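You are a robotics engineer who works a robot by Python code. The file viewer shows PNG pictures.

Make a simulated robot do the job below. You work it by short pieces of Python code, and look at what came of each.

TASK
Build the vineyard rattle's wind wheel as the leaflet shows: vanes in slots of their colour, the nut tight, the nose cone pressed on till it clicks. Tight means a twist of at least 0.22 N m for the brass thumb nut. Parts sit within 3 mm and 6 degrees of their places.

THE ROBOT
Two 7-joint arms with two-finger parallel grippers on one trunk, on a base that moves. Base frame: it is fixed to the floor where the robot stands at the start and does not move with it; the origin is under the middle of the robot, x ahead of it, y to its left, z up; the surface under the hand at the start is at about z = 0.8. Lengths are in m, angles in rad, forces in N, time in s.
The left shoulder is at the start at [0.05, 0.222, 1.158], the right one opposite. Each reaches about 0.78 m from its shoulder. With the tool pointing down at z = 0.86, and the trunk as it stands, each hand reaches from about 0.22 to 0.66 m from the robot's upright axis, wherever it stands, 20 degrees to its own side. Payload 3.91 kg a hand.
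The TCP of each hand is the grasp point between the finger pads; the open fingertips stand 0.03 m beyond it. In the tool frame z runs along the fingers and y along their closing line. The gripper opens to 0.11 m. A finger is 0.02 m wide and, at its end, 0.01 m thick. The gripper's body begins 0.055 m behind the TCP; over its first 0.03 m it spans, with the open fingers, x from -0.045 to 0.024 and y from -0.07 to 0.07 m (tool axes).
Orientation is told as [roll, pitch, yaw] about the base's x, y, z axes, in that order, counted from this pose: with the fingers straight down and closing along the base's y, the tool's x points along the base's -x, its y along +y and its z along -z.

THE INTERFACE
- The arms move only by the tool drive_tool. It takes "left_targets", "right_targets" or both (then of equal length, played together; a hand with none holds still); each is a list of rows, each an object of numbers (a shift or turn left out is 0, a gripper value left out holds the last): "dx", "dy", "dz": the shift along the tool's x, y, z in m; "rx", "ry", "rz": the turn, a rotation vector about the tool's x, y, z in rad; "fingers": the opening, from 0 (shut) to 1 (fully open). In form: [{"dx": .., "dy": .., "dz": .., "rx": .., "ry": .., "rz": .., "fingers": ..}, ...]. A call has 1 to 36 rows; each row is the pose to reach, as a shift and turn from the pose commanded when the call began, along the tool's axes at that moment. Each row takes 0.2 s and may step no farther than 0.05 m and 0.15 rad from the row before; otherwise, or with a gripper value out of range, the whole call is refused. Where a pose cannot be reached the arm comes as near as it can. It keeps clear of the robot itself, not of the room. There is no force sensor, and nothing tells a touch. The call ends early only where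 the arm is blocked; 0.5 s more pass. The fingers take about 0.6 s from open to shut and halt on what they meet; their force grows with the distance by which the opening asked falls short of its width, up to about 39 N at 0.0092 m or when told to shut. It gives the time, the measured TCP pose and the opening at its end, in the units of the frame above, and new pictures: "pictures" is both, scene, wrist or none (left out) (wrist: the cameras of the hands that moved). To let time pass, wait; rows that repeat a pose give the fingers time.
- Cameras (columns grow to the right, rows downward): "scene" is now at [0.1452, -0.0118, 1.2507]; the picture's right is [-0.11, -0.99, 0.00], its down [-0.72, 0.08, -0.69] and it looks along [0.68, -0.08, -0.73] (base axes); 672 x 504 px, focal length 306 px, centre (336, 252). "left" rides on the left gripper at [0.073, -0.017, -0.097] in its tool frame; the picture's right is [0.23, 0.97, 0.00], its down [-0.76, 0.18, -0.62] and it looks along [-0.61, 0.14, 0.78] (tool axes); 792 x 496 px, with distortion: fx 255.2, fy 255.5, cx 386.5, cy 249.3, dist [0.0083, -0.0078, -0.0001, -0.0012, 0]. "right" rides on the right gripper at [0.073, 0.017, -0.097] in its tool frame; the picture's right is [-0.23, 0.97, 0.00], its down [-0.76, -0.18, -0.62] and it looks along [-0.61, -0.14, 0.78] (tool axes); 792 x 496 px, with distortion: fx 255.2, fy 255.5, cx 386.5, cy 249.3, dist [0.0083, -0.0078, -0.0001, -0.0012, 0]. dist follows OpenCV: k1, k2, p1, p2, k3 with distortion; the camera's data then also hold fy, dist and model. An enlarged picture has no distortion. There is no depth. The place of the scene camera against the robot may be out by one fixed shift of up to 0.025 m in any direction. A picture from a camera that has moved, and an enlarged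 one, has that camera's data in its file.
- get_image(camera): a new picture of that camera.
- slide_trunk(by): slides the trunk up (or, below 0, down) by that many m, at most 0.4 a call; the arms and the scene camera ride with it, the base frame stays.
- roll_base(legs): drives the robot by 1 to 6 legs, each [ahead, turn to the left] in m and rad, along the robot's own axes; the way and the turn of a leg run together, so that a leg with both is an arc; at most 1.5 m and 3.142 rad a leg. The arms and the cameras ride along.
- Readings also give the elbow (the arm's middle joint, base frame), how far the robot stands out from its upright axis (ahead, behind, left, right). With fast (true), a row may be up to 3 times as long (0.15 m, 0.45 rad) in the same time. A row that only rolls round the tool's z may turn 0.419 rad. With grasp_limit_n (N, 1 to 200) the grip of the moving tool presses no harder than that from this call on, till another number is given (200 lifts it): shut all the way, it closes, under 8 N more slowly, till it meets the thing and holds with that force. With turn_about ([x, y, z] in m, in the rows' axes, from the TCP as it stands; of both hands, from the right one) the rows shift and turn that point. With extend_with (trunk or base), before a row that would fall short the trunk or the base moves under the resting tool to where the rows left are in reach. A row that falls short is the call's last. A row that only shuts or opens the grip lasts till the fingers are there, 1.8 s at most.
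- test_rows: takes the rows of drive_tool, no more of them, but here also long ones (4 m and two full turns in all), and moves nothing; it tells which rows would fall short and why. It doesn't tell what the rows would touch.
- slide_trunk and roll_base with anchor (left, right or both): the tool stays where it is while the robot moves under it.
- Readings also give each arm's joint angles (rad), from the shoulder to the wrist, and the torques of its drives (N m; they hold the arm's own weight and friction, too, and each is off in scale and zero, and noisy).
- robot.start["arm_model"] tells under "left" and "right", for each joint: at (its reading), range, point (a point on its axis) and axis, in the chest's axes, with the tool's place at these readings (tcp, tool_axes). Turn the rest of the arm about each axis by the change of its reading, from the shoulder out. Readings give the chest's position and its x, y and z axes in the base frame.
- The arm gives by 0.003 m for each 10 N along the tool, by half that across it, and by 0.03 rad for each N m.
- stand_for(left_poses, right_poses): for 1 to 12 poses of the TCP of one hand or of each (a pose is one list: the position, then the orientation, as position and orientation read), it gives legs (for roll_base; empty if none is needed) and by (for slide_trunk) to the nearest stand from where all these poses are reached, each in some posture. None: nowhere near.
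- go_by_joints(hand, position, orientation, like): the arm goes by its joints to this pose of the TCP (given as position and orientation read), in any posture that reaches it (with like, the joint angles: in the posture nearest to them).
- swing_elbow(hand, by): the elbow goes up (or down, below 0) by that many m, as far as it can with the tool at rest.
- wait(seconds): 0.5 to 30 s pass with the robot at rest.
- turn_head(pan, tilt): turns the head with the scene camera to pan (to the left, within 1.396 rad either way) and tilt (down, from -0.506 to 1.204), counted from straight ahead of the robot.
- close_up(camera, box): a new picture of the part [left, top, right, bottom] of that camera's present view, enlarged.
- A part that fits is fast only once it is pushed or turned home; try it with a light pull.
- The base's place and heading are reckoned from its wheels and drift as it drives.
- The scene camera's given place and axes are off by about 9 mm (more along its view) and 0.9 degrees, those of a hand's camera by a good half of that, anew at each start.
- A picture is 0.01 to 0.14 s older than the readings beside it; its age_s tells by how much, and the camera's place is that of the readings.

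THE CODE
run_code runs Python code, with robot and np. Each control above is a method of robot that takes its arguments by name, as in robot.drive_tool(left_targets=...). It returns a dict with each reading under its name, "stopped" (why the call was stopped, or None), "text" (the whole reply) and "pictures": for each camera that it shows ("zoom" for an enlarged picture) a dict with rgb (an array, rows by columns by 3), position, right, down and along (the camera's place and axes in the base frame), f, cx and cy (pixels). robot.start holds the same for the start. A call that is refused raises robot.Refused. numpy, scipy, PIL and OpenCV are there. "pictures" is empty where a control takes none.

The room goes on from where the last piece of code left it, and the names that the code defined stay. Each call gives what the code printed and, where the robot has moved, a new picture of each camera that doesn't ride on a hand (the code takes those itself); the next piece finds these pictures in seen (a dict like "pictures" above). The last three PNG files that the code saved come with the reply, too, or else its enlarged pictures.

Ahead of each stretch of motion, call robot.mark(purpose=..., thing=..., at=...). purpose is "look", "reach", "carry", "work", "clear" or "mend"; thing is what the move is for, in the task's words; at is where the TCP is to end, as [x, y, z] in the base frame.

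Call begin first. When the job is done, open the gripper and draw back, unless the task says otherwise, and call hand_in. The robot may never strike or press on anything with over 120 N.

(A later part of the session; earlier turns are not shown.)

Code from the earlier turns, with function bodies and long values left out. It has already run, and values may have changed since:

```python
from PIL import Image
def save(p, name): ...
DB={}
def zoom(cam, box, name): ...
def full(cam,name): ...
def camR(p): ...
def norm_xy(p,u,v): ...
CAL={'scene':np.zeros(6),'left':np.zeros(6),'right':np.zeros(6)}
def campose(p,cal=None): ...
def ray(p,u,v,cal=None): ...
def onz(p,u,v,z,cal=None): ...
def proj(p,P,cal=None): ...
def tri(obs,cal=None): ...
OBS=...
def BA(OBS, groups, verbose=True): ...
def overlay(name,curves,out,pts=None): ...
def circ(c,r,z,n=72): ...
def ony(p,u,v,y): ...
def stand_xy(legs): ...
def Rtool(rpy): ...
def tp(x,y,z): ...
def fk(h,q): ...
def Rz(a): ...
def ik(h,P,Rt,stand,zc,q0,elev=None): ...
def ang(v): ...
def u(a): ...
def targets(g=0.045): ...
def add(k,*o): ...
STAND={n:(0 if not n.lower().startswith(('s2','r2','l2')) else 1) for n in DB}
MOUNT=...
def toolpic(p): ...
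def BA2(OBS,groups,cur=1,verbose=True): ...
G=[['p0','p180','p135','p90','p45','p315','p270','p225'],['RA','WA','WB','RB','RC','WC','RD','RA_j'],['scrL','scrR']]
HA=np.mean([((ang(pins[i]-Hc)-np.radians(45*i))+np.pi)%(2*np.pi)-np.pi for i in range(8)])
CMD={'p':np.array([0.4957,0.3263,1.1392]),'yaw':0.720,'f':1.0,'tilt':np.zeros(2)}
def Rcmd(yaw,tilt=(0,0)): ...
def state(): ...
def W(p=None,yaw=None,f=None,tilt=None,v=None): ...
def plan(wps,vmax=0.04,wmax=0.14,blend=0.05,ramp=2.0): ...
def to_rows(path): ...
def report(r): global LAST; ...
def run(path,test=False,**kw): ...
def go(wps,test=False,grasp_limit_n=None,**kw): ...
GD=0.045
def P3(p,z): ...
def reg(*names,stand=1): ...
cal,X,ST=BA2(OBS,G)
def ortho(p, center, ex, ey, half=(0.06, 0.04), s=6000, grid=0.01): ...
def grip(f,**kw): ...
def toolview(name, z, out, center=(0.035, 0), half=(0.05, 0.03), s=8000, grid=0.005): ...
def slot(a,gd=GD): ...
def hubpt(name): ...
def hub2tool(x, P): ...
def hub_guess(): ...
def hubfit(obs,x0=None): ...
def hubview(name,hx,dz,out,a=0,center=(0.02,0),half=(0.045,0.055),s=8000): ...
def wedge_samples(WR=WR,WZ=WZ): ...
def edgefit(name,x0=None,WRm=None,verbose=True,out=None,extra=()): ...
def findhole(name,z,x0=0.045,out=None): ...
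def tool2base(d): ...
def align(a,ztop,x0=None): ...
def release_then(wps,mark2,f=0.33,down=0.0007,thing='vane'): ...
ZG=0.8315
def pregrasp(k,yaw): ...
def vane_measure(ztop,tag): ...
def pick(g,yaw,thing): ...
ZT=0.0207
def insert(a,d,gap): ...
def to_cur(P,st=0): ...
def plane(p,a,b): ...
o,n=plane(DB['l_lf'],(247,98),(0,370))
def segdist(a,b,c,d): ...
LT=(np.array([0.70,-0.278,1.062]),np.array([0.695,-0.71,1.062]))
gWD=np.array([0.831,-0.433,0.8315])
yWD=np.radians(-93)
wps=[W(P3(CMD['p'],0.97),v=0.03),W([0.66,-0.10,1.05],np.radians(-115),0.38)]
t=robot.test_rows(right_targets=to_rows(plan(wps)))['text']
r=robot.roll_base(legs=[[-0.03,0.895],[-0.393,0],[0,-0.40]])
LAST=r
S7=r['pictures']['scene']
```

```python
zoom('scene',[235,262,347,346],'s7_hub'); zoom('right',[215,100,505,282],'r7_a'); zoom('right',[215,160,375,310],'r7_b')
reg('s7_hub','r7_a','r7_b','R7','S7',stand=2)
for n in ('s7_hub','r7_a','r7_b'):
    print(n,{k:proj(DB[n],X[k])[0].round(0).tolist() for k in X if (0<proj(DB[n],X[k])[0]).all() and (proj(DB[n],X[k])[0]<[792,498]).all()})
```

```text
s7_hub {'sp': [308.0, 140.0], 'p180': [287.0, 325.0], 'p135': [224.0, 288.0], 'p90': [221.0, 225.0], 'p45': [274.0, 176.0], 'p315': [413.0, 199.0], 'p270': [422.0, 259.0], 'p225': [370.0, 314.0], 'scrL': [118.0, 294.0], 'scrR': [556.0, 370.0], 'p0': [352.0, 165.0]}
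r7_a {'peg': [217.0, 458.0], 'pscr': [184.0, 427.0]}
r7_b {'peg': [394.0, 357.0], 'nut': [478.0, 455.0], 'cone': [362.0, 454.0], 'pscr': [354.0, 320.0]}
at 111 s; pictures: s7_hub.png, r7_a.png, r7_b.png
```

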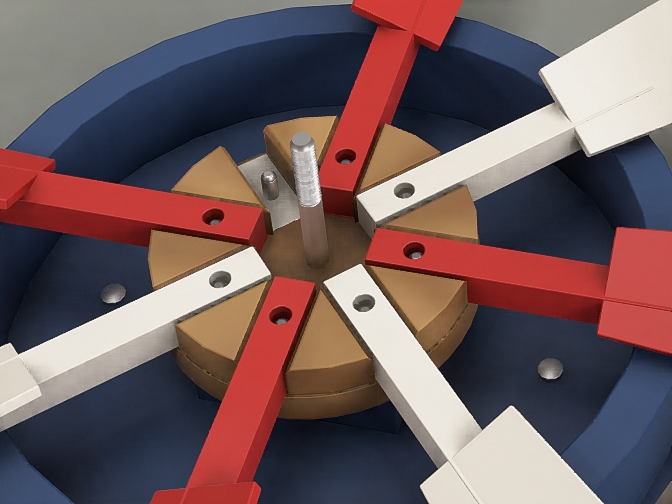

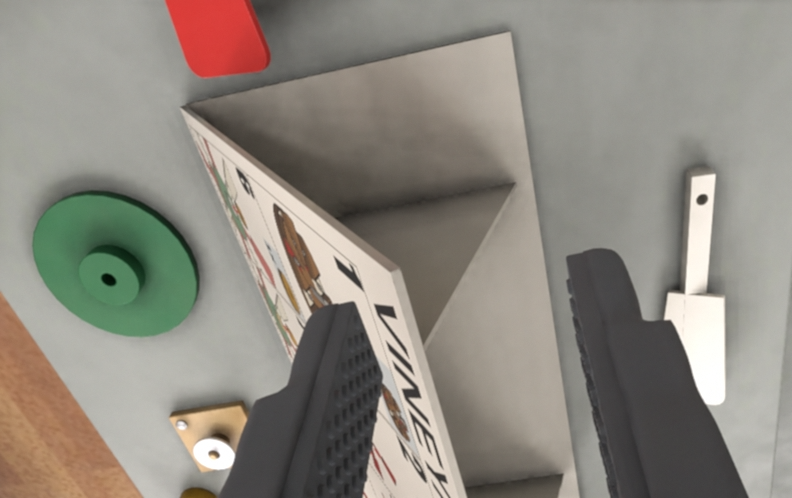

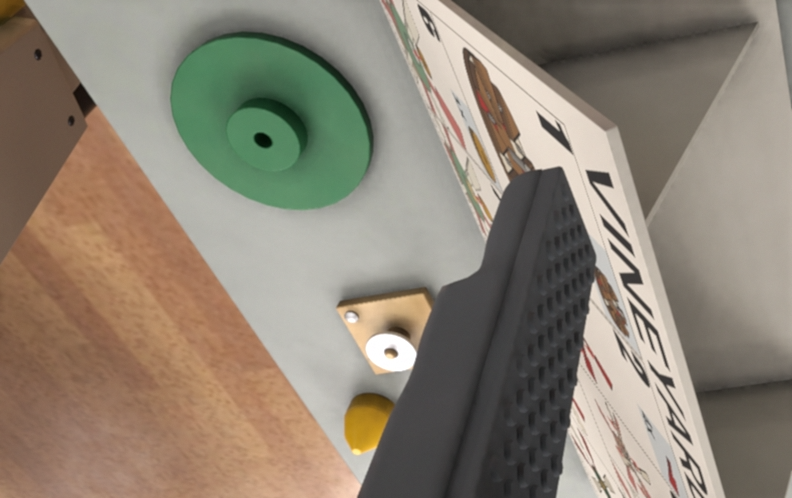

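```python
add('sp',('s7_hub',302,139)); add('p45',('s7_hub',269,175)); add('scrL',('s7_hub',113,294)); add('scrR',('s7_hub',550,369))
add('peg',('r7_b',391,352),('r5_p',306,372)); add('pscr',('r7_b',351,317),('r5_p',283,317)); add('cone',('r7_b',357,450),('r5_p',193,418)); add('nut',('r5_p',362,423))
add('disc',('r_p',619,223),('r5_p',265,207),('r7_b',263,140)); add('WD',('l_lf',272,327),('s6',560,118),('r7_a',702,199),('l_v4',220,231))
add('ltop',('s_lf',201,72),('r7_b',607,131)); add('lfoot',('l_lf',343,272),('r7_a',511,32),('s6',477,187))
reg('l_lf','s_lf','r_p','l_v4',stand=0)
G[1].append('WD')
cal,X,ST=BA2(OBS,G,cur=2); CAL.update(cal)
print('WD dir',np.degrees(ang(onz(DB['r7_a'],696,293,X['WD'][2])-X['WD'])))
print('leaflet top edge', [onz(DB['r7_b'],*uv,X['ltop'][2]) for uv in ((618,128),(722,495))])
def onrobot_y(p,uu,vv,yr,stand):
    o,d=ray(p,uu,vv); Rb=Rz(stand[2]); o=Rb.T@(o-[stand[0],stand[1],0]); d=Rb.T@d; return o+d*(yr-o[1])/d[1]
SB=(0.1233,-0.2745,1.181)
for uv in ((137,108),(150,235),(118,268),(172,135),(200,180)): print(uv,[onrobot_y(DB['R7'],*uv,yr,SB).round(3) for yr in (-0.06,-0.10)])
```

```text
{'scene': array([ 0.0038,  0.0147, -0.0133,  0.0068,  0.0082, -0.0122]), 'left': array([ 0.0011, -0.0022, -0.0006,  0.0015,  0.002 , -0.0062]), 'right': array([ 0.0006, -0.0022,  0.0021,  0.0018, -0.0067,  0.0011])} 26.206989349478615 stands [-0.0018 -0.0008 -0.0056 -0.0007  0.0009 -0.0018] finger [0.0094 0.0003 0.0296]
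{'ZR': np.float64(0.8), 'l2_v': np.float64(0.7), 'l_hub': np.float64(1.0), 'l_lf': np.float64(1.9), 'l_v1': np.float64(1.8), 'l_v2': np.float64(0.6), 'l_v4': np.float64(0.5), 'r2_hub': np.float64(1.3), 'r2_v': np.float64(1.0), 'r3_a': np.float64(1.1), 'r3_b': np.float64(0.5), 'r3_c': np.float64(0.7), 'r5_p': np.float64(0.9), 'r7_a': np.float64(0.3), 'r7_b': np.float64(2.0), 'r_hub': np.float64(2.4), 'r_p': np.float64(1.4), 'r_v1': np.float64(1.4), 's2_hub': np.float64(1.0), 's2_v1': np.float64(0.8), 's2_v2': np.float64(0.4), 's6': np.float64(0.6), 's7_hub': np.float64(0.6), 's_hub': np.float64(0.5), 's_lf': np.float64(0.6), 's_p': np.float64(0.3), 's_v1': np.float64(1.5), 's_v2': np.float64(0.7), 's_v3': np.float64(0.9), ('r_f1', 1): array([0.3, 0.7]), ('r_f1', -1): array([ 0.5, -1.3]), ('r_f2', 1): array([-1.7, -1. ]), ('r_f2', -1): array([0. , 1.4]), ('l_f1', 1): array([-0.4,  0.8]), ('l_f1', -1): array([-0.4,  0.4]), ('l_f2', 1): array([-0. , -0.5]), ('l_f2', -1): array([ 1.5, -0.8])}
[[-0.0004  0.0004 -0.0002 -0.0001 -0.0002 -0.0003]
 [ 0.0002 -0.0011  0.001   0.0002  0.0002  0.0003]
 [-0.0002 -0.0004 -0.0003  0.0003 -0.0002  0.0002]
 [ 0.0004  0.0009 -0.     -0.      0.0001 -0.0005]
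 [ 0.0005 -0.0014 -0.0004  0.0002 -0.0002  0.0013]
 [ 0.0004  0.0007  0.0003 -0.0001  0.0003 -0.0004]
 [ 0.     -0.     -0.0004 -0.0003 -0.0001 -0.0001]
 [ 0.     -0.0005  0.0006  0.0004 -0.     -0.0005]
 [ 0.0003  0.0002 -0.     -0.0001  0.0002  0.    ]
 [-0.0003  0.0002 -0.0006 -0.0002 -0.0001  0.0003]
 [ 0.      0.0001 -0.     -0.0001  0.      0.0001]]
sp [ 0.6055 -0.0638  0.9091]
p180 [ 0.5701 -0.0634  0.8596]
p135 [ 0.5807 -0.0385  0.8595]
p90 [ 0.6057 -0.0288  0.8595]
p45 [ 0.6301 -0.0393  0.8597]
p315 [ 0.6296 -0.0889  0.8596]
p270 [ 0.6045 -0.0987  0.8596]
p225 [ 0.5797 -0.0881  0.8596]
scrL [0.6063 0.0162 0.8109]
scrR [ 0.6044 -0.1437  0.8109]
RA [0.436  0.309  0.8111]
WA [0.4325 0.1849 0.8109]
WB [0.5965 0.4039 0.8111]
RB [0.6585 0.4035 0.811 ]
RC [0.8462 0.2513 0.811 ]
WC [ 0.8378 -0.1933  0.811 ]
RD [0.8395 0.0225 0.811 ]
RA_j [0.5013 0.3053 0.8109]
RA_b1 [0.501  0.3277 0.8197]
RA_b2 [0.5024 0.2951 0.8051]
peg [ 0.4591 -0.5119  0.8236]
nut [ 0.4691 -0.6267  0.809 ]
cone [ 0.4075 -0.5797  0.8369]
pscr [ 0.4374 -0.4899  0.8069]
tcorner [0.9128 0.4617 0.793 ]
p0 [ 0.64   -0.0641  0.8596]
disc [ 0.4551 -0.3587  0.8176]
WD [ 0.8338 -0.3856  0.811 ]
ltop [ 0.6925 -0.273   1.0626]
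lfoot [ 0.7352 -0.2739  0.8   ]
WD dir -93.80500144566415
leaflet top edge [array([ 0.695 , -0.2729,  1.0626]), array([ 0.6934, -0.3959,  1.0626])]
(137, 108) [array([ 0.12 , -0.06 ,  0.656]), array([ 0.136, -0.1  ,  0.704])]
(150, 235) [array([-0.126, -0.06 ,  0.749]), array([-0.089, -0.1  ,  0.789])]
(118, 268) [array([-0.139, -0.06 ,  0.846]), array([-0.101, -0.1  ,  0.878])]
(172, 135) [array([ 0.05 , -0.06 ,  0.585]), array([ 0.071, -0.1  ,  0.639])]
(200, 180) [array([-0.087, -0.06 ,  0.533]), array([-0.054, -0.1  ,  0.591])]
at 111 s; pictures: none, as the robot has not moved
```

```python
LT=(np.array([0.696,-0.273,1.063]),np.array([0.692,-0.71,1.063]))
CMD['p']=np.array([0.7135,-0.2686,1.1298]); CMD['yaw']=-1.547
print('camera-implied TCP',DB['R7']['position']-Rcmd(CMD['yaw'])@MOUNT['right'][0])
yaw=np.radians(-93.3); g=X['WD']+GD*u(yaw)
for z in (0.96,0.868,0.8315):
  for elev in (1.16,1.19,1.3):
    q,e,pts=ik('right',P3(g,z),Rtool([0,0,yaw]),SB,1.238,np.array([1.2,1.5,-1.9,1.1,-1.2,1.0,-1.4]),elev=elev)
    print(z,elev,q.round(2),round(e,4),'elbow',pts[3].round(3),'clear',round(segdist(pts[3],pts[5],*LT),3))
def clearance():
    r=LAST; _,_,pts=fk('right',np.array(r['right_joint angles'])); pts=pts@np.array(r['chest axes'])+r['chest position']
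    print('elbow',pts[3].round(3),'wrist',pts[5].round(3),'forearm axis to leaflet top',round(segdist(pts[3],pts[5],*LT),3)); return pts
wps=[W([0.82,-0.40,1.12],yaw),W(P3(g,1.07)),W(P3(g,0.96),v=0.03)]
t=robot.test_rows(right_targets=to_rows(plan(wps,blend=0.03)))['text']; print(t)
assert 'every row' in t
robot.mark(purpose='reach',thing='last white vane',at=list(P3(g,ZG)))
go(wps,blend=0.03); clearance(); full('right','R8');
```

```text
camera-implied TCP [ 0.7135 -0.2689  1.1302]
0.96 1.16 [ 2.1   2.08 -1.99  1.2  -1.83  1.54 -1.15] 0.0 elbow [ 0.555 -0.514  1.165] clear 0.094
0.96 1.19 [ 1.89  2.04 -1.96  1.2  -1.67  1.42 -1.13] 0.0 elbow [ 0.56  -0.518  1.194] clear 0.108
0.96 1.3 [ 0.82  1.93 -1.62  1.21 -0.99  1.   -1.24] 0.0 elbow [ 0.587 -0.481  1.296] clear 0.145
0.868 1.16 [ 2.15  2.   -2.41  1.03 -1.62  1.2  -1.19] 0.0 elbow [ 0.571 -0.496  1.164] clear 0.047
0.868 1.19 [ 1.93  1.9  -2.43  1.03 -1.39  1.07 -1.2 ] 0.0 elbow [ 0.584 -0.49   1.194] clear 0.062
0.868 1.3 [ 0.34  1.7  -1.53  1.03 -0.57  0.76 -1.46] 0.0 elbow [ 0.621 -0.431  1.256] clear 0.09
0.8315 1.16 [ 1.38  1.6  -2.57  0.92 -0.59  0.75 -1.47] 0.0 elbow [ 0.623 -0.427  1.221] clear 0.065
0.8315 1.19 [ 1.1   1.59 -2.31  0.92 -0.56  0.74 -1.49] 0.0 elbow [ 0.624 -0.425  1.222] clear 0.065
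0.8315 1.3 [ 0.79  1.59 -2.01  0.92 -0.53  0.74 -1.5 ] 0.0 elbow [ 0.625 -0.423  1.223] clear 0.066
every row is in reach
rows 12
t 114.0 stopped None | pos [ 0.8311 -0.4302  0.9615] err mm [-0.1  0.3  1.5] rot err [0.005 0.003 0.005] open 0.042
   q [1.485, 1.981, -1.848, 1.208, -1.401, 1.253, -1.143] tau [-0.4, 2.49, 5.46, 2.25, -0.13, 0.13, 0.21] elbow [0.5696, -0.5121, 1.2392] chest z 1.2339
elbow [ 0.569 -0.512  1.237] wrist [ 0.832 -0.429  1.15 ] forearm axis to leaflet top 0.126
at 114 s; pictures: scene, R8.png
```

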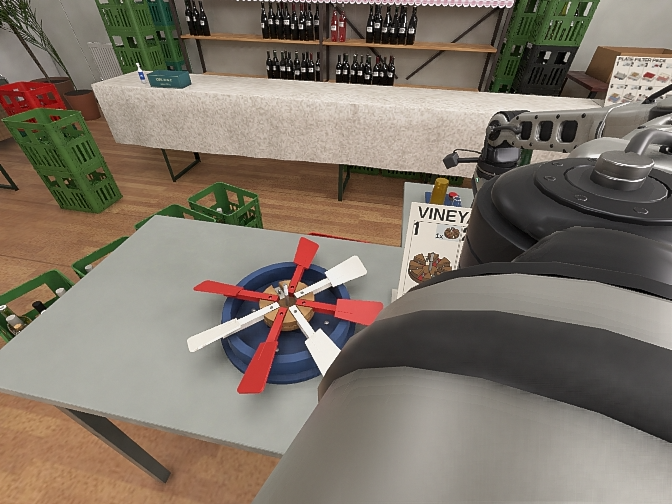

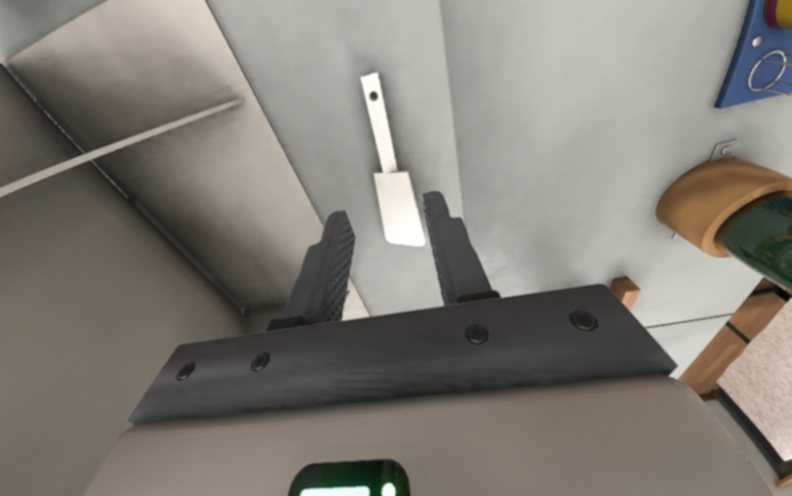

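```python
robot.mark(purpose='reach',thing='last white vane',at=list(P3(g,ZG)))
r=robot.swing_elbow(hand='right',by=0.055); report(r); clearance()
go([W(P3(g,0.88))],vmax=0.02); clearance()
zoom('scene',[470,90,672,240],'s8')
g,yaw=vane_measure(0.88-0.8105,'WD'); print(g,yaw,CMD)
```

```text
t 115.5 stopped None | pos [ 0.8312 -0.4299  0.9617] err mm [-0.   0.6  1.7] rot err [0.005 0.003 0.004] open 0.042
   q [0.944, 1.936, -1.667, 1.203, -1.059, 1.04, -1.223] tau [0.96, 10.19, 3.73, 0.93, -0.12, 0.09, 0.17] elbow [0.5853, -0.4857, 1.2865] chest z 1.2404
elbow [ 0.583 -0.488  1.29 ] wrist [ 0.831 -0.431  1.153] forearm axis to leaflet top 0.145
rows 7
t 117.1 stopped None | pos [ 0.8303 -0.4306  0.881 ] err mm [-0.9 -0.1  1. ] rot err [0.005 0.003 0.004] open 0.042
   q [0.97, 1.754, -1.948, 1.061, -0.848, 0.843, -1.34] tau [1.3, 8.95, 2.38, -0.23, 0.02, -0.02, 0.11] elbow [0.6083, -0.457, 1.2516] chest z 1.2405
elbow [ 0.608 -0.457  1.255] wrist [ 0.831 -0.431  1.073] forearm axis to leaflet top 0.094
hole [ 0.0448 -0.0012  0.0695] angle deg -0.85 half width mm 6.93
[ 0.8299 -0.4306  0.8105] -1.6432578505186461 {'p': array([ 0.8312, -0.4305,  0.88  ]), 'yaw': np.float64(-1.6283921921107094), 'f': np.float64(0.38), 'tilt': array([0., 0.])}
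at 117 s; pictures: scene, s8.png, pv_WD.png, vm.png
```

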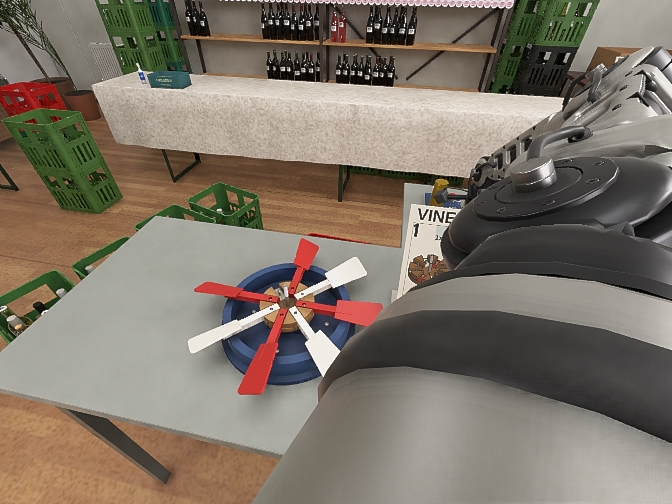

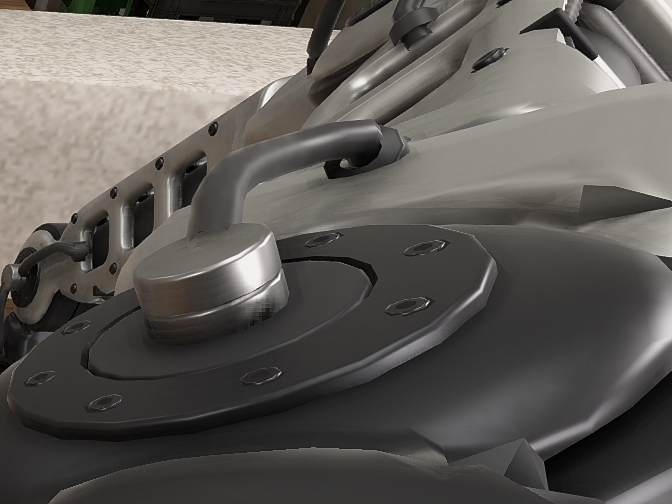

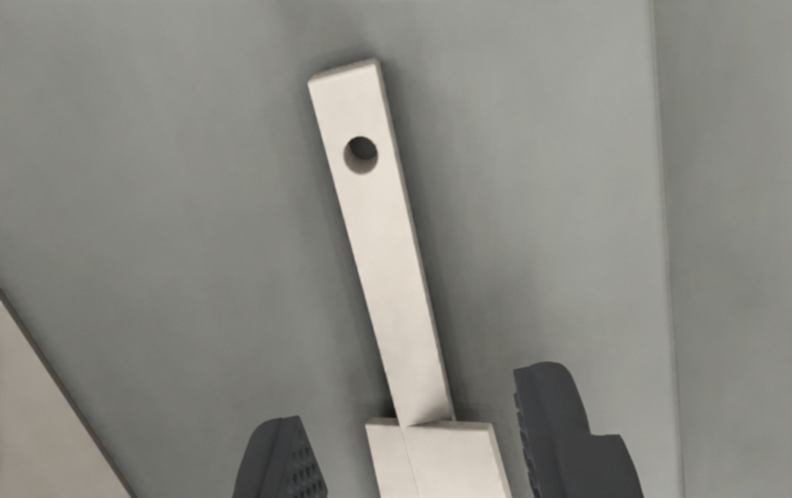

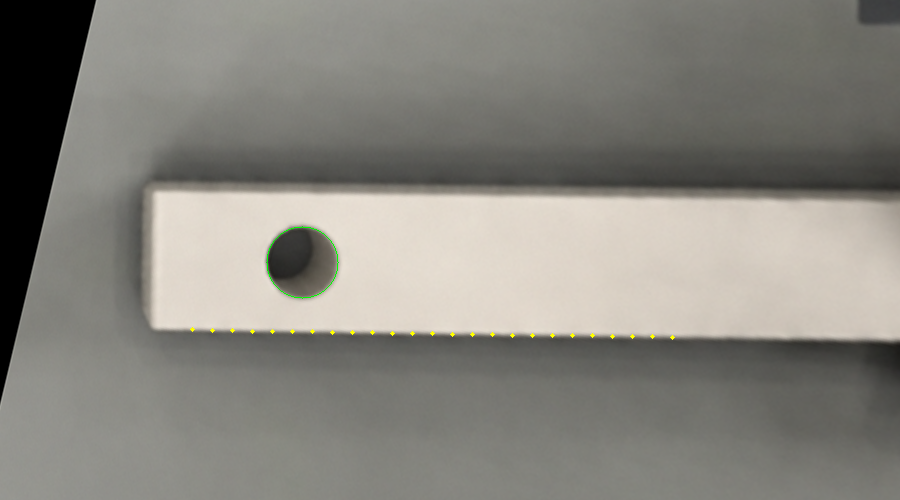

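```python
pins=np.array([X['p%d'%a] for a in range(0,360,45)]); Hc=pins.mean(0); HA=HA+0.0010; print(Hc,HA)
p,A=slot(45)
wps=[W(P3(g,0.99),v=0.03),W([0.82,-0.22,1.0],np.radians(-75)),W(P3(p,0.975),A),W(P3(p,0.904),v=0.02)]
pp=plan(wps,blend=0.04); t=robot.test_rows(right_targets=to_rows(pp[:36]))['text']; print(len(pp),t)
assert 'every row' in t
pick(g,yaw,'last white vane'); clearance()
robot.mark(purpose='carry',thing='last white vane',at=list(P3(p,0.884)))
go(wps,blend=0.04); clearance()
d,gap,hx=align(45,ZT)
```

```text
[ 0.6051 -0.0637  0.8596] -0.011607437741031623
28 every row is in reach
rows 6
t 118.9 stopped None | pos [ 0.8292 -0.4299  0.8314] err mm [-0.7  0.7 -0.1] rot err [-0.002  0.002  0.003] open 0.0326
   q [0.922, 1.597, -2.133, 0.934, -0.555, 0.735, -1.475] tau [1.77, 9.9, 1.37, -0.3, -0.11, -0.02, 0.19] elbow [0.6262, -0.4256, 1.2253] chest z 1.2405
t 119.5 stopped None | pos [ 0.8291 -0.4299  0.8312] err mm [-0.8  0.7 -0.3] rot err [0.    0.002 0.003] open 0.0127
   q [0.922, 1.595, -2.133, 0.934, -0.553, 0.733, -1.475] tau [1.74, 9.87, 1.22, 0.01, -0.07, 0.05, 0.14] elbow [0.6262, -0.4256, 1.2253] chest z 1.2404
elbow [ 0.623 -0.425  1.226] wrist [ 0.829 -0.43   1.023] forearm axis to leaflet top 0.066
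rows 30
t 125.8 stopped None | pos [ 0.6595 -0.0078  0.9048] err mm [-2.8 -0.   0.8] rot err [ 0.001 -0.    -0.001] open 0.0127
   q [0.92, 1.084, -1.138, 1.482, -1.848, 1.395, -2.374] tau [10.53, 6.15, 5.33, 4.56, -0.08, 0.0, 0.2] elbow [0.63, -0.2875, 1.1521] chest z 1.2402
elbow [ 0.632 -0.291  1.153] wrist [ 0.66  -0.009  1.096] forearm axis to leaflet top 0.104
edge fit [ 0.0775  0.0011  0.044  -0.785 ] n 40 rms px 0.29
hole in tool [ 0.0449 -0.0006  0.0207] dia mm 7.1 score 18.7
shift mm [-2.43  1.73] to floor mm 19.8 yaw 0.0004
at 126 s; pictures: scene, al15.png, fit.png
```

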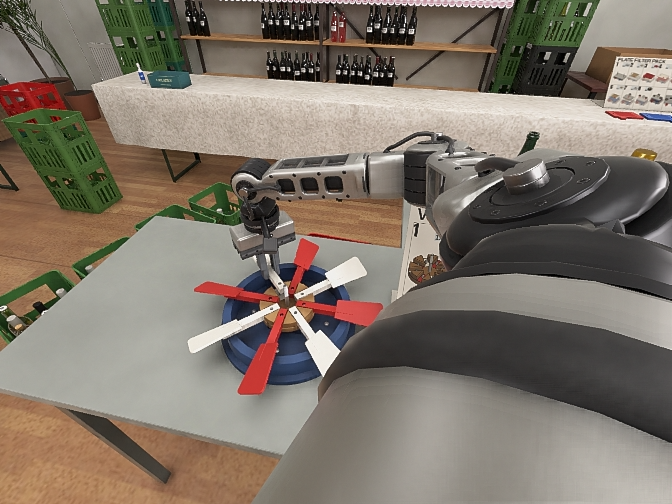

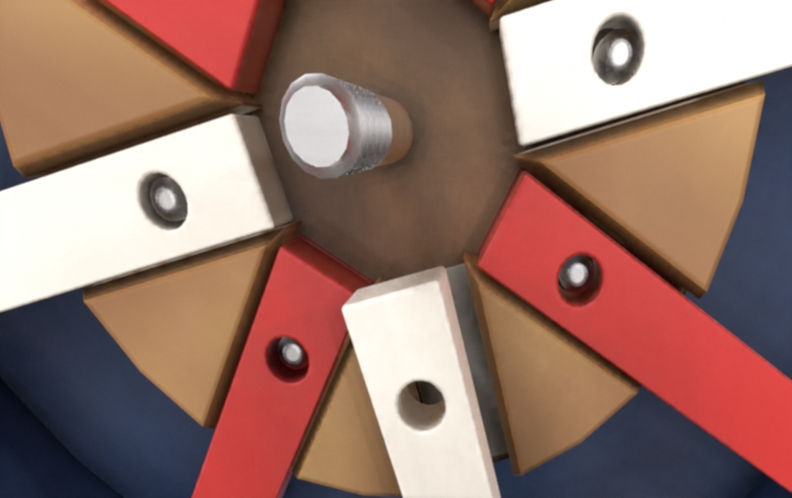

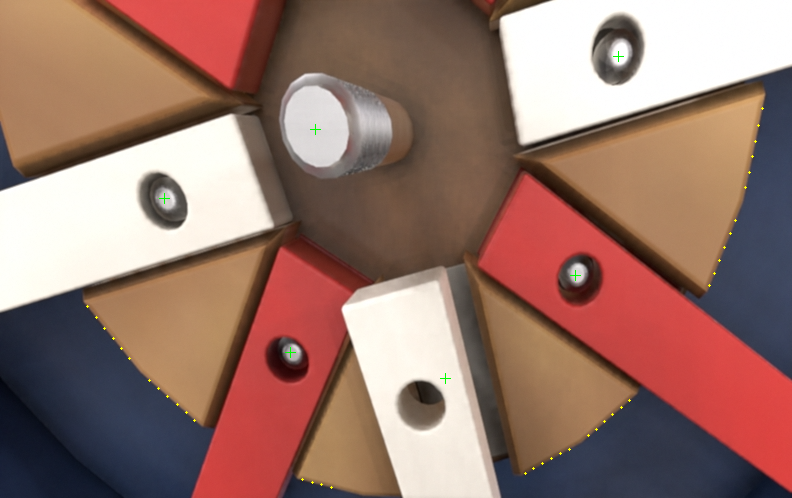

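```python
go([W(CMD['p']+tool2base([d[0]*0.85,d[1]*0.85,0.002]))],vmax=0.005)
d,gap,hx=align(45,ZT)
assert np.abs(d).max()<0.0015
d,gap,hx=insert(45,d*0.9,gap); clearance()
zoom('scene',[235,240,347,324],'s9');
```

```text
rows 2
t 126.5 stopped None | pos [ 0.6616 -0.0054  0.9028] err mm [-1.1 -0.1  0.8] rot err [ 0.     0.001 -0.002] open 0.0127
   q [0.923, 1.072, -1.14, 1.464, -1.85, 1.393, -2.382] tau [11.36, 5.68, 5.53, 4.29, -0.13, -0.02, 0.15] elbow [0.6276, -0.286, 1.1486] chest z 1.2402
edge fit [ 0.0804  0.0001  0.0422 -0.7849] n 46 rms px 0.31
hole in tool [ 0.0449 -0.0006  0.0207] dia mm 7.2 score 18.2
shift mm [0.5  0.69] to floor mm 18.0 yaw 0.0005
rows 6
t 128.1 stopped None | pos [ 0.6609 -0.0051  0.8839] err mm [-1.1  0.1 -0.1] rot err [ 0.     0.001 -0.001] open 0.0127
   q [0.897, 1.049, -1.152, 1.429, -1.864, 1.351, -2.391] tau [10.31, 5.64, 5.36, 4.23, -0.03, 0.04, 0.16] elbow [0.6292, -0.2854, 1.1433] chest z 1.2402
edge fit [ 0.0803 -0.0003  0.0233 -0.785 ] n 27 rms px 0.33
hole in tool [ 0.0449 -0.0006  0.0207] dia mm 7.1 score 19.9
shift mm [0.4  0.23] to floor mm -0.9 yaw 0.0004
elbow [ 0.628 -0.284  1.144] wrist [ 0.66  -0.006  1.076] forearm axis to leaflet top 0.1
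at 128 s; pictures: scene, al17.png, fit.png, s9.png
```

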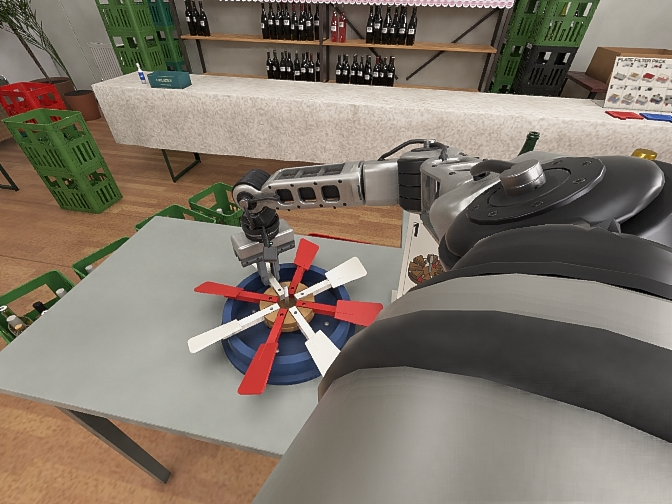

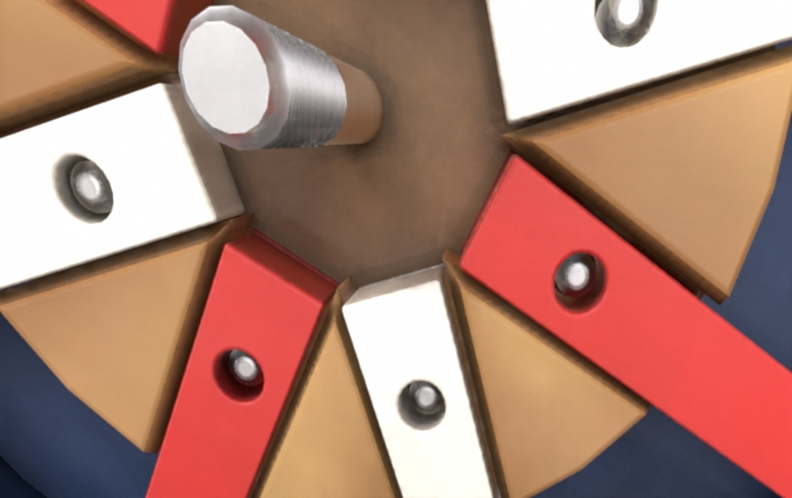

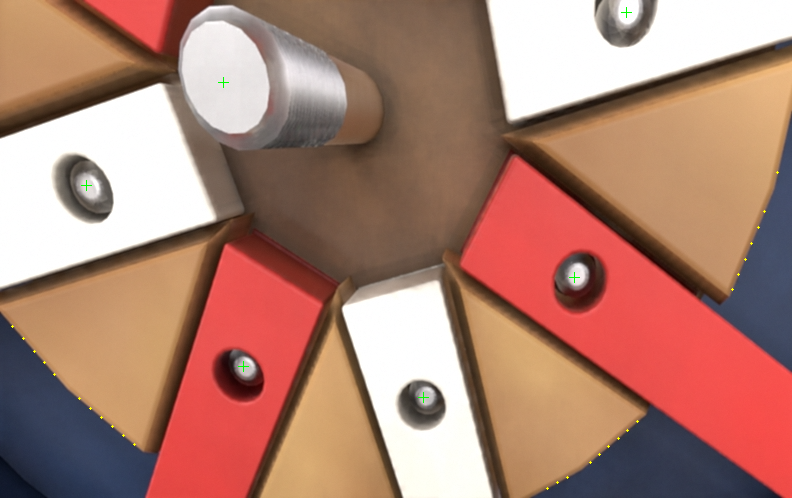

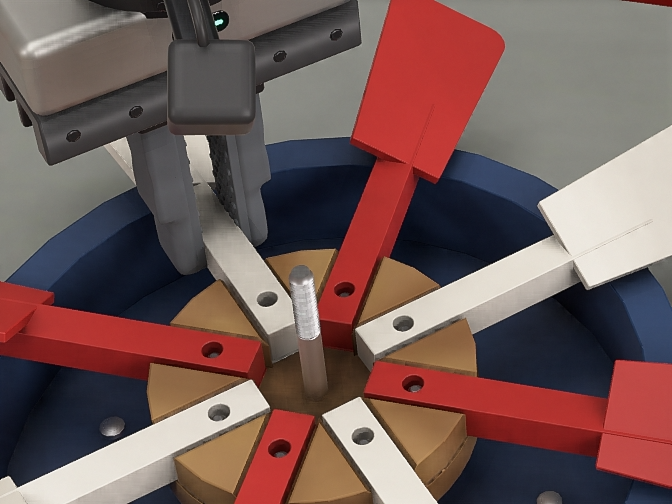

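```python
def overlay_st(name,curves,out):
    st=STAND[name]; cs=[]
    for c in curves:
        c=np.array(c)
        if st in ST: s=ST[st]; c=c@Rz(s[2]).T+[s[0],s[1],0]
        cs.append(c)
    overlay(name,cs,out)
ZTAB=0.797
cv=[circ(X['disc'],.018,.8176),circ(X['disc'],.0046,.8176),circ(X['disc'],.055,.8035),circ(X['disc'],.018,.8035),
    circ(X['peg'],.018,.8195),circ(X['nut'],.020,.809),circ(X['nut'],.020,ZTAB),circ(X['cone'],.018,ZTAB),circ(X['cone'],.018,.811)]
overlay_st('r5_p',cv,'o1.png'); overlay_st('r_p',cv,'o2.png'); overlay_st('s_p',cv,'o3.png')
```

```text
at 128 s; pictures: o1.png, o2.png, o3.png
```

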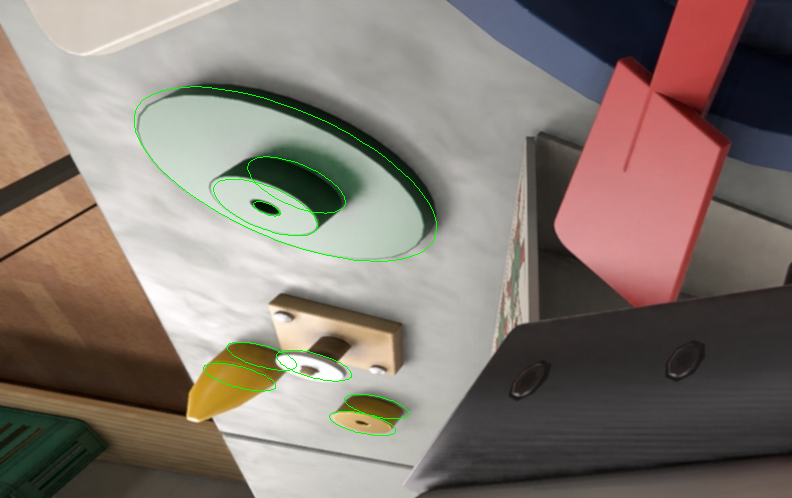

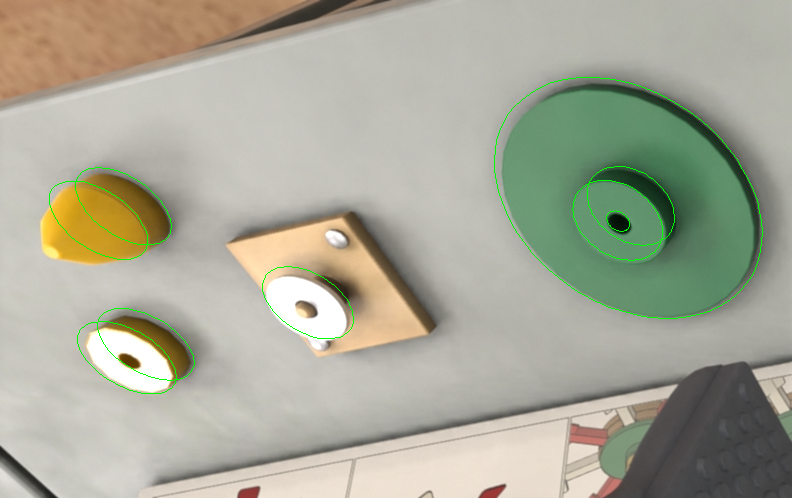

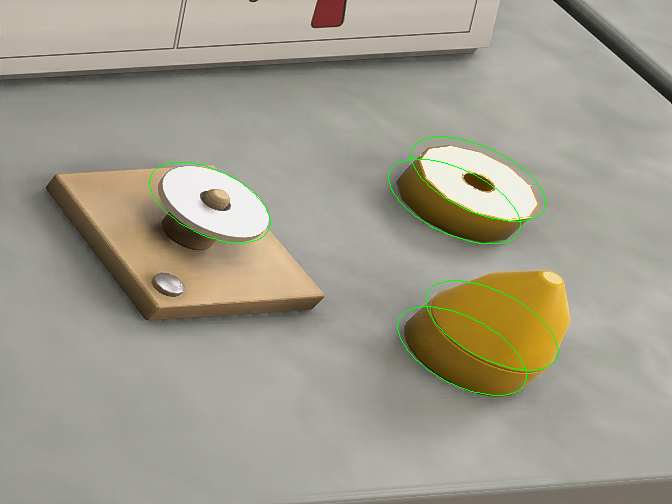

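```python
HC=np.radians(21); rel=X['disc'][:2]-np.array(SB[:2]); pre=np.array(SB[:2])+(Rz(SB[2]-HC)[:2,:2]@rel); print(pre)
wps=[W(P3(CMD['p'],0.97),v=0.03),W(P3(pre,0.96),np.radians(62),0.52)]
t=robot.test_rows(right_targets=to_rows(plan(wps)))['text']; print(t)
assert 'every row' in t
release_then(wps,dict(purpose='reach',thing='green disc',at=list(P3(X['disc'],0.838))),thing='last white vane',down=0); clearance()
zoom('scene',[180,225,395,400],'s10');
```

```text
[ 0.4122 -0.0909]
every row is in reach
t 129.1 stopped None | pos [ 0.6608 -0.0052  0.8841] err mm [-1.2 -0.   0.1] rot err [ 0.     0.001 -0.001] open 0.0366
   q [0.897, 1.051, -1.152, 1.429, -1.864, 1.353, -2.391] tau [10.26, 5.45, 5.25, 4.33, -0.05, 0.06, 0.14] elbow [0.6267, -0.2844, 1.1427] chest z 1.2402
rows 11
t 131.8 stopped None | pos [ 0.4118 -0.0917  0.961 ] err mm [-0.4 -0.8  1. ] rot err [-0.004  0.002 -0.003] open 0.0573
   q [0.908, 1.044, -1.244, 2.414, -1.974, 1.634, -1.738] tau [8.12, 3.41, 4.08, 5.04, 0.06, 0.12, 0.15] elbow [0.6265, -0.2793, 1.1402] chest z 1.238
elbow [ 0.627 -0.282  1.141] wrist [ 0.411 -0.092  1.152] forearm axis to leaflet top 0.104
at 132 s; pictures: scene, s10.png
```

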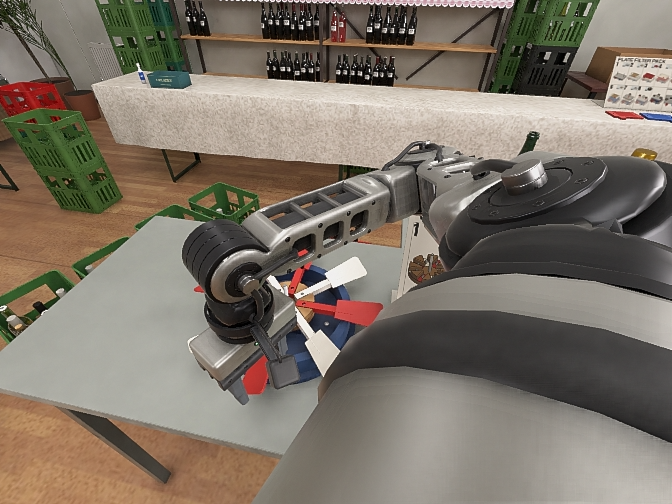

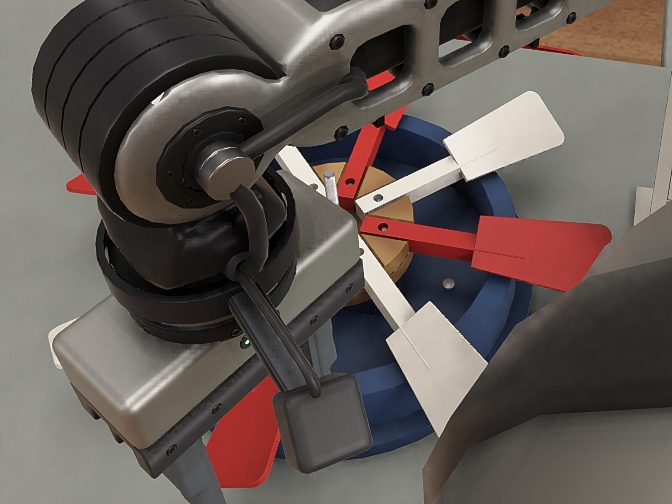

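```python
robot.mark(purpose='reach',thing='green disc',at=list(P3(X['disc'],0.838)))
r=robot.turn_head(pan=-0.25,tilt=0.87)
r=robot.roll_base(legs=[[0,-0.815]]); print(r['text']); LAST=r; clearance()
full('right','R11'); zoom('right',[250,20,530,220],'r11_a')
S11=full('scene','S11'); uv=proj(S11,X['sp'])[0]; zoom('scene',[uv[0]-56,uv[1]-25,uv[0]+56,uv[1]+59],'s11_hub'); reg('r11_a','s11_hub','R11','S11',stand=3)
for n in ('r11_a','s11_hub'):
    print(n,{k:proj(DB[n],X[k])[0].round(0).tolist() for k in X if (0<proj(DB[n],X[k])[0]).all() and (proj(DB[n],X[k])[0]<[792,498]).all()})
save(DB['R11'],'R11.png'); save(DB['r11_a'],'r11_a.png'); save(DB['s11_hub'],'s11_hub.png')
```

```text
time: 135.9
left_position: [0.4017, 0.1349, 1.2609]
left_orientation: [0.0, -0.002, 0.367]
left_opening: 0.1101
left_joint angles: [-0.466, 2.33, 0.764, 1.684, 2.246, -1.625, 0.59]
left_joint torques: [10.16, 4.81, 4.22, -1.9, -0.05, -0.08, -0.03]
left_elbow: [0.1179, 0.1827, 1.4217]
right_position: [0.4536, -0.3583, 0.9615]
right_orientation: [0.001, 0.003, 0.264]
right_opening: 0.0573
right_joint angles: [0.908, 1.045, -1.244, 2.412, -1.972, 1.632, -1.738]
right_joint torques: [8.31, 3.02, 3.86, 4.84, 0.0, 0.11, 0.2]
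right_elbow: [0.4639, -0.6471, 1.1414]
trunk travel left (down, up): [-0.48, 0.003]
robot x, y, heading: [0.1262, -0.2755, 0.366]
stands out: [0.454, 0.293, 0.503, 0.533]
chest position: [0.1222, -0.2743, 1.238]
chest axes: [[0.9342, 0.3568, 0.0], [-0.3568, 0.9342, -0.0002], [0.0, 0.0002, 1.0]]
head pan, tilt: [-0.248, 0.869]
elbow [ 0.462 -0.648  1.141] wrist [ 0.454 -0.359  1.151] forearm axis to leaflet top 0.243
r11_a {'pscr': [23.0, 262.0], 'disc': [385.0, 333.0]}
s11_hub {'sp': [336.0, 151.0], 'p180': [331.0, 340.0], 'p135': [265.0, 305.0], 'p90': [261.0, 243.0], 'p45': [314.0, 191.0], 'p315': [458.0, 207.0], 'p270': [468.0, 267.0], 'p225': [416.0, 324.0], 'scrL': [167.0, 317.0], 'scrR': [615.0, 370.0], 'p0': [394.0, 176.0]}
at 136 s; pictures: scene, R11.png, r11_a.png, s11_hub.png
```

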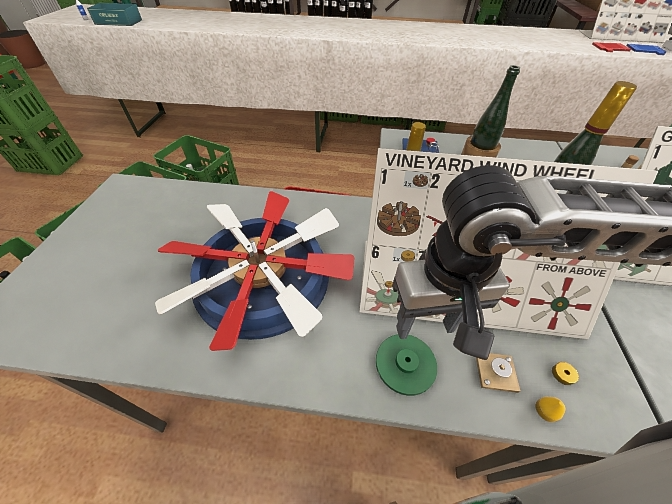

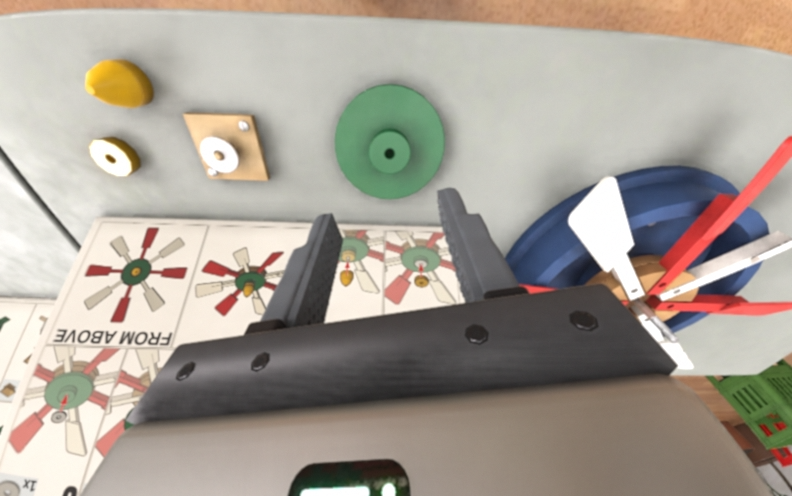

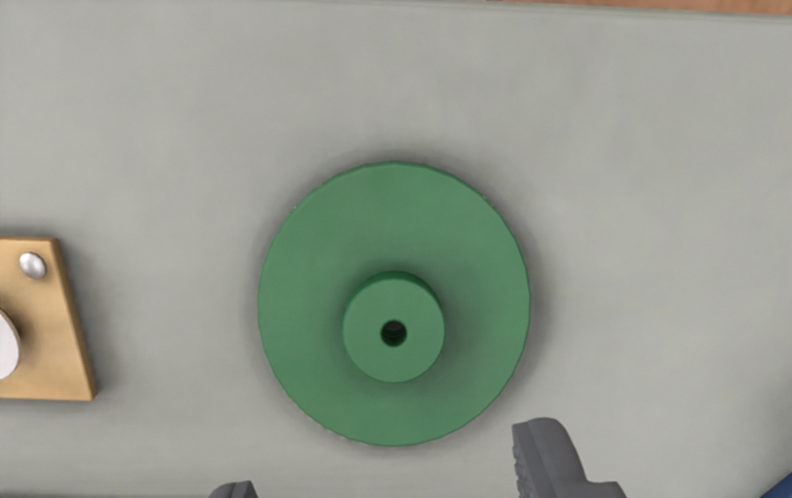

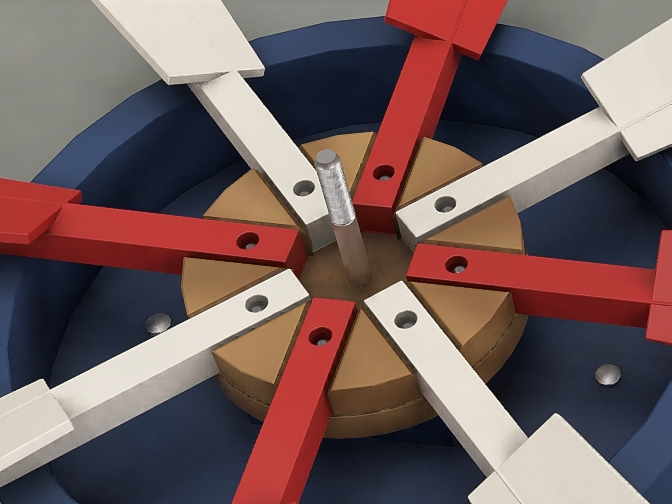

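```python
zoom('scene',[470,340,590,430],'s11_p'); zoom('right',[70,50,280,190],'r11_p'); zoom('scene',[352,325,464,409],'s11_d'); reg('s11_p','r11_p','s11_d',stand=3)
```

```text
at 136 s; pictures: s11_p.png, r11_p.png, s11_d.png
```

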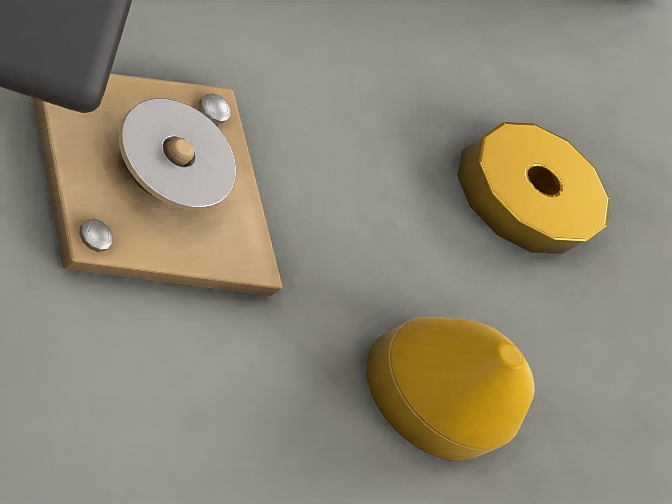

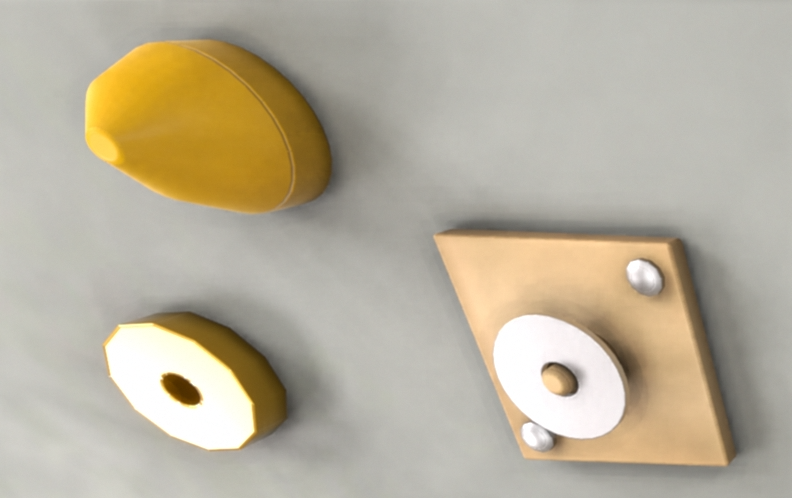

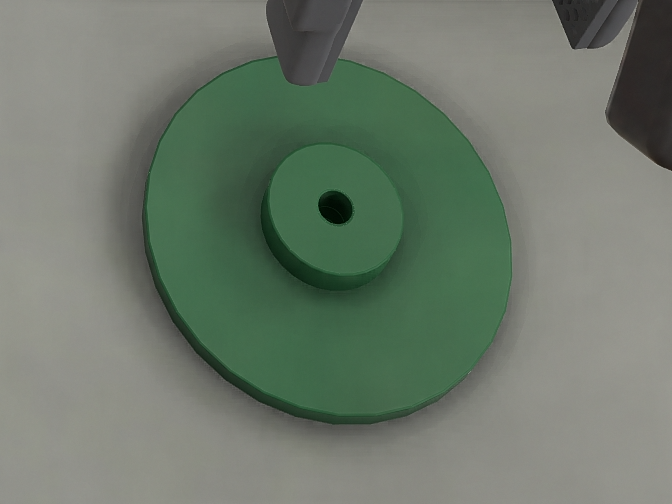

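```python
add('sp',('s11_hub',326,156)); add('scrL',('s11_hub',158,322)); add('scrR',('s11_hub',608,374))
add('disc',('r11_a',394,333),('s11_d',336,207)); add('peg',('s11_p',181,151),('r11_p',556,379)); add('nut',('s11_p',545,180),('r11_p',180,388)); add('cone',('s11_p',510,355),('r11_p',103,145)); add('pscr',('s11_p',97,235),('r11_p',644,277))
cal,X,ST=BA2(OBS,G,cur=3,verbose=False); CAL.update(cal); print(CAL,ST)
for k in ('sp','disc','peg','nut','cone','RA','ltop'): print(k,X[k])
pins=np.array([X['p%d'%a] for a in range(0,360,45)]); Hc=pins.mean(0)
HA=np.mean([((ang(pins[i]-Hc)-np.radians(45*i))+np.pi)%(2*np.pi)-np.pi for i in range(8)]); print(Hc,HA)
CMD['p']=np.array([0.4540,-0.3583,0.9607]); CMD['yaw']=0.2665
print('camera-implied TCP',DB['R11']['position']-Rcmd(CMD['yaw'])@MOUNT['right'][0])
ims=[]
for nm,k,z in (('r11_a','disc',X['disc'][2]),('s11_p','nut',X['nut'][2]),('s11_p','peg',0.8205)):
    im,_=ortho(DB[nm],P3(X[k],z),[1,0,0],[0,1,0],(0.022,0.022),8000,0.005); ims.append(im)
Image.fromarray(np.hstack(ims)).save('o1.png')
ZTAB=X['RA'][2]-0.014
overlay('s11_d',[circ(X['disc'],.018,X['disc'][2]),circ(X['disc'],.018,ZTAB+.006),circ(X['disc'],.053,ZTAB+.006),circ(X['disc'],.053,ZTAB)],'o2.png')
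overlay('r11_p',[circ(X['peg'],.016,.8205),circ(X['nut'],.018,X['nut'][2]),circ(X['nut'],.018,ZTAB),circ(X['cone'],.017,ZTAB),circ(X['cone'],.017,ZTAB+.012)],'o3.png')
```

```text
{'scene': array([ 0.0032,  0.0143, -0.013 ,  0.0069,  0.0085, -0.0123]), 'left': array([ 0.0012, -0.0022, -0.0008,  0.0013,  0.0017, -0.0064]), 'right': array([ 0.0006, -0.0022,  0.0019,  0.0014, -0.0068,  0.001 ])} {0: array([ 0.0006, -0.0005, -0.0109]), 1: array([ 0.0019,  0.0017, -0.0071]), 2: array([ 0.0025,  0.0003, -0.0053])}
sp [ 0.6032 -0.0606  0.9098]
disc [ 0.4547 -0.3563  0.8181]
peg [ 0.4594 -0.5094  0.824 ]
nut [ 0.4701 -0.6237  0.8097]
cone [ 0.4084 -0.5774  0.8375]
RA [0.432  0.3107 0.8118]
ltop [ 0.6916 -0.2692  1.063 ]
[ 0.6028 -0.0606  0.8603] -0.008785332300537296
camera-implied TCP [ 0.4545 -0.3578  0.961 ]
at 136 s; pictures: o1.png, o2.png, o3.png
```

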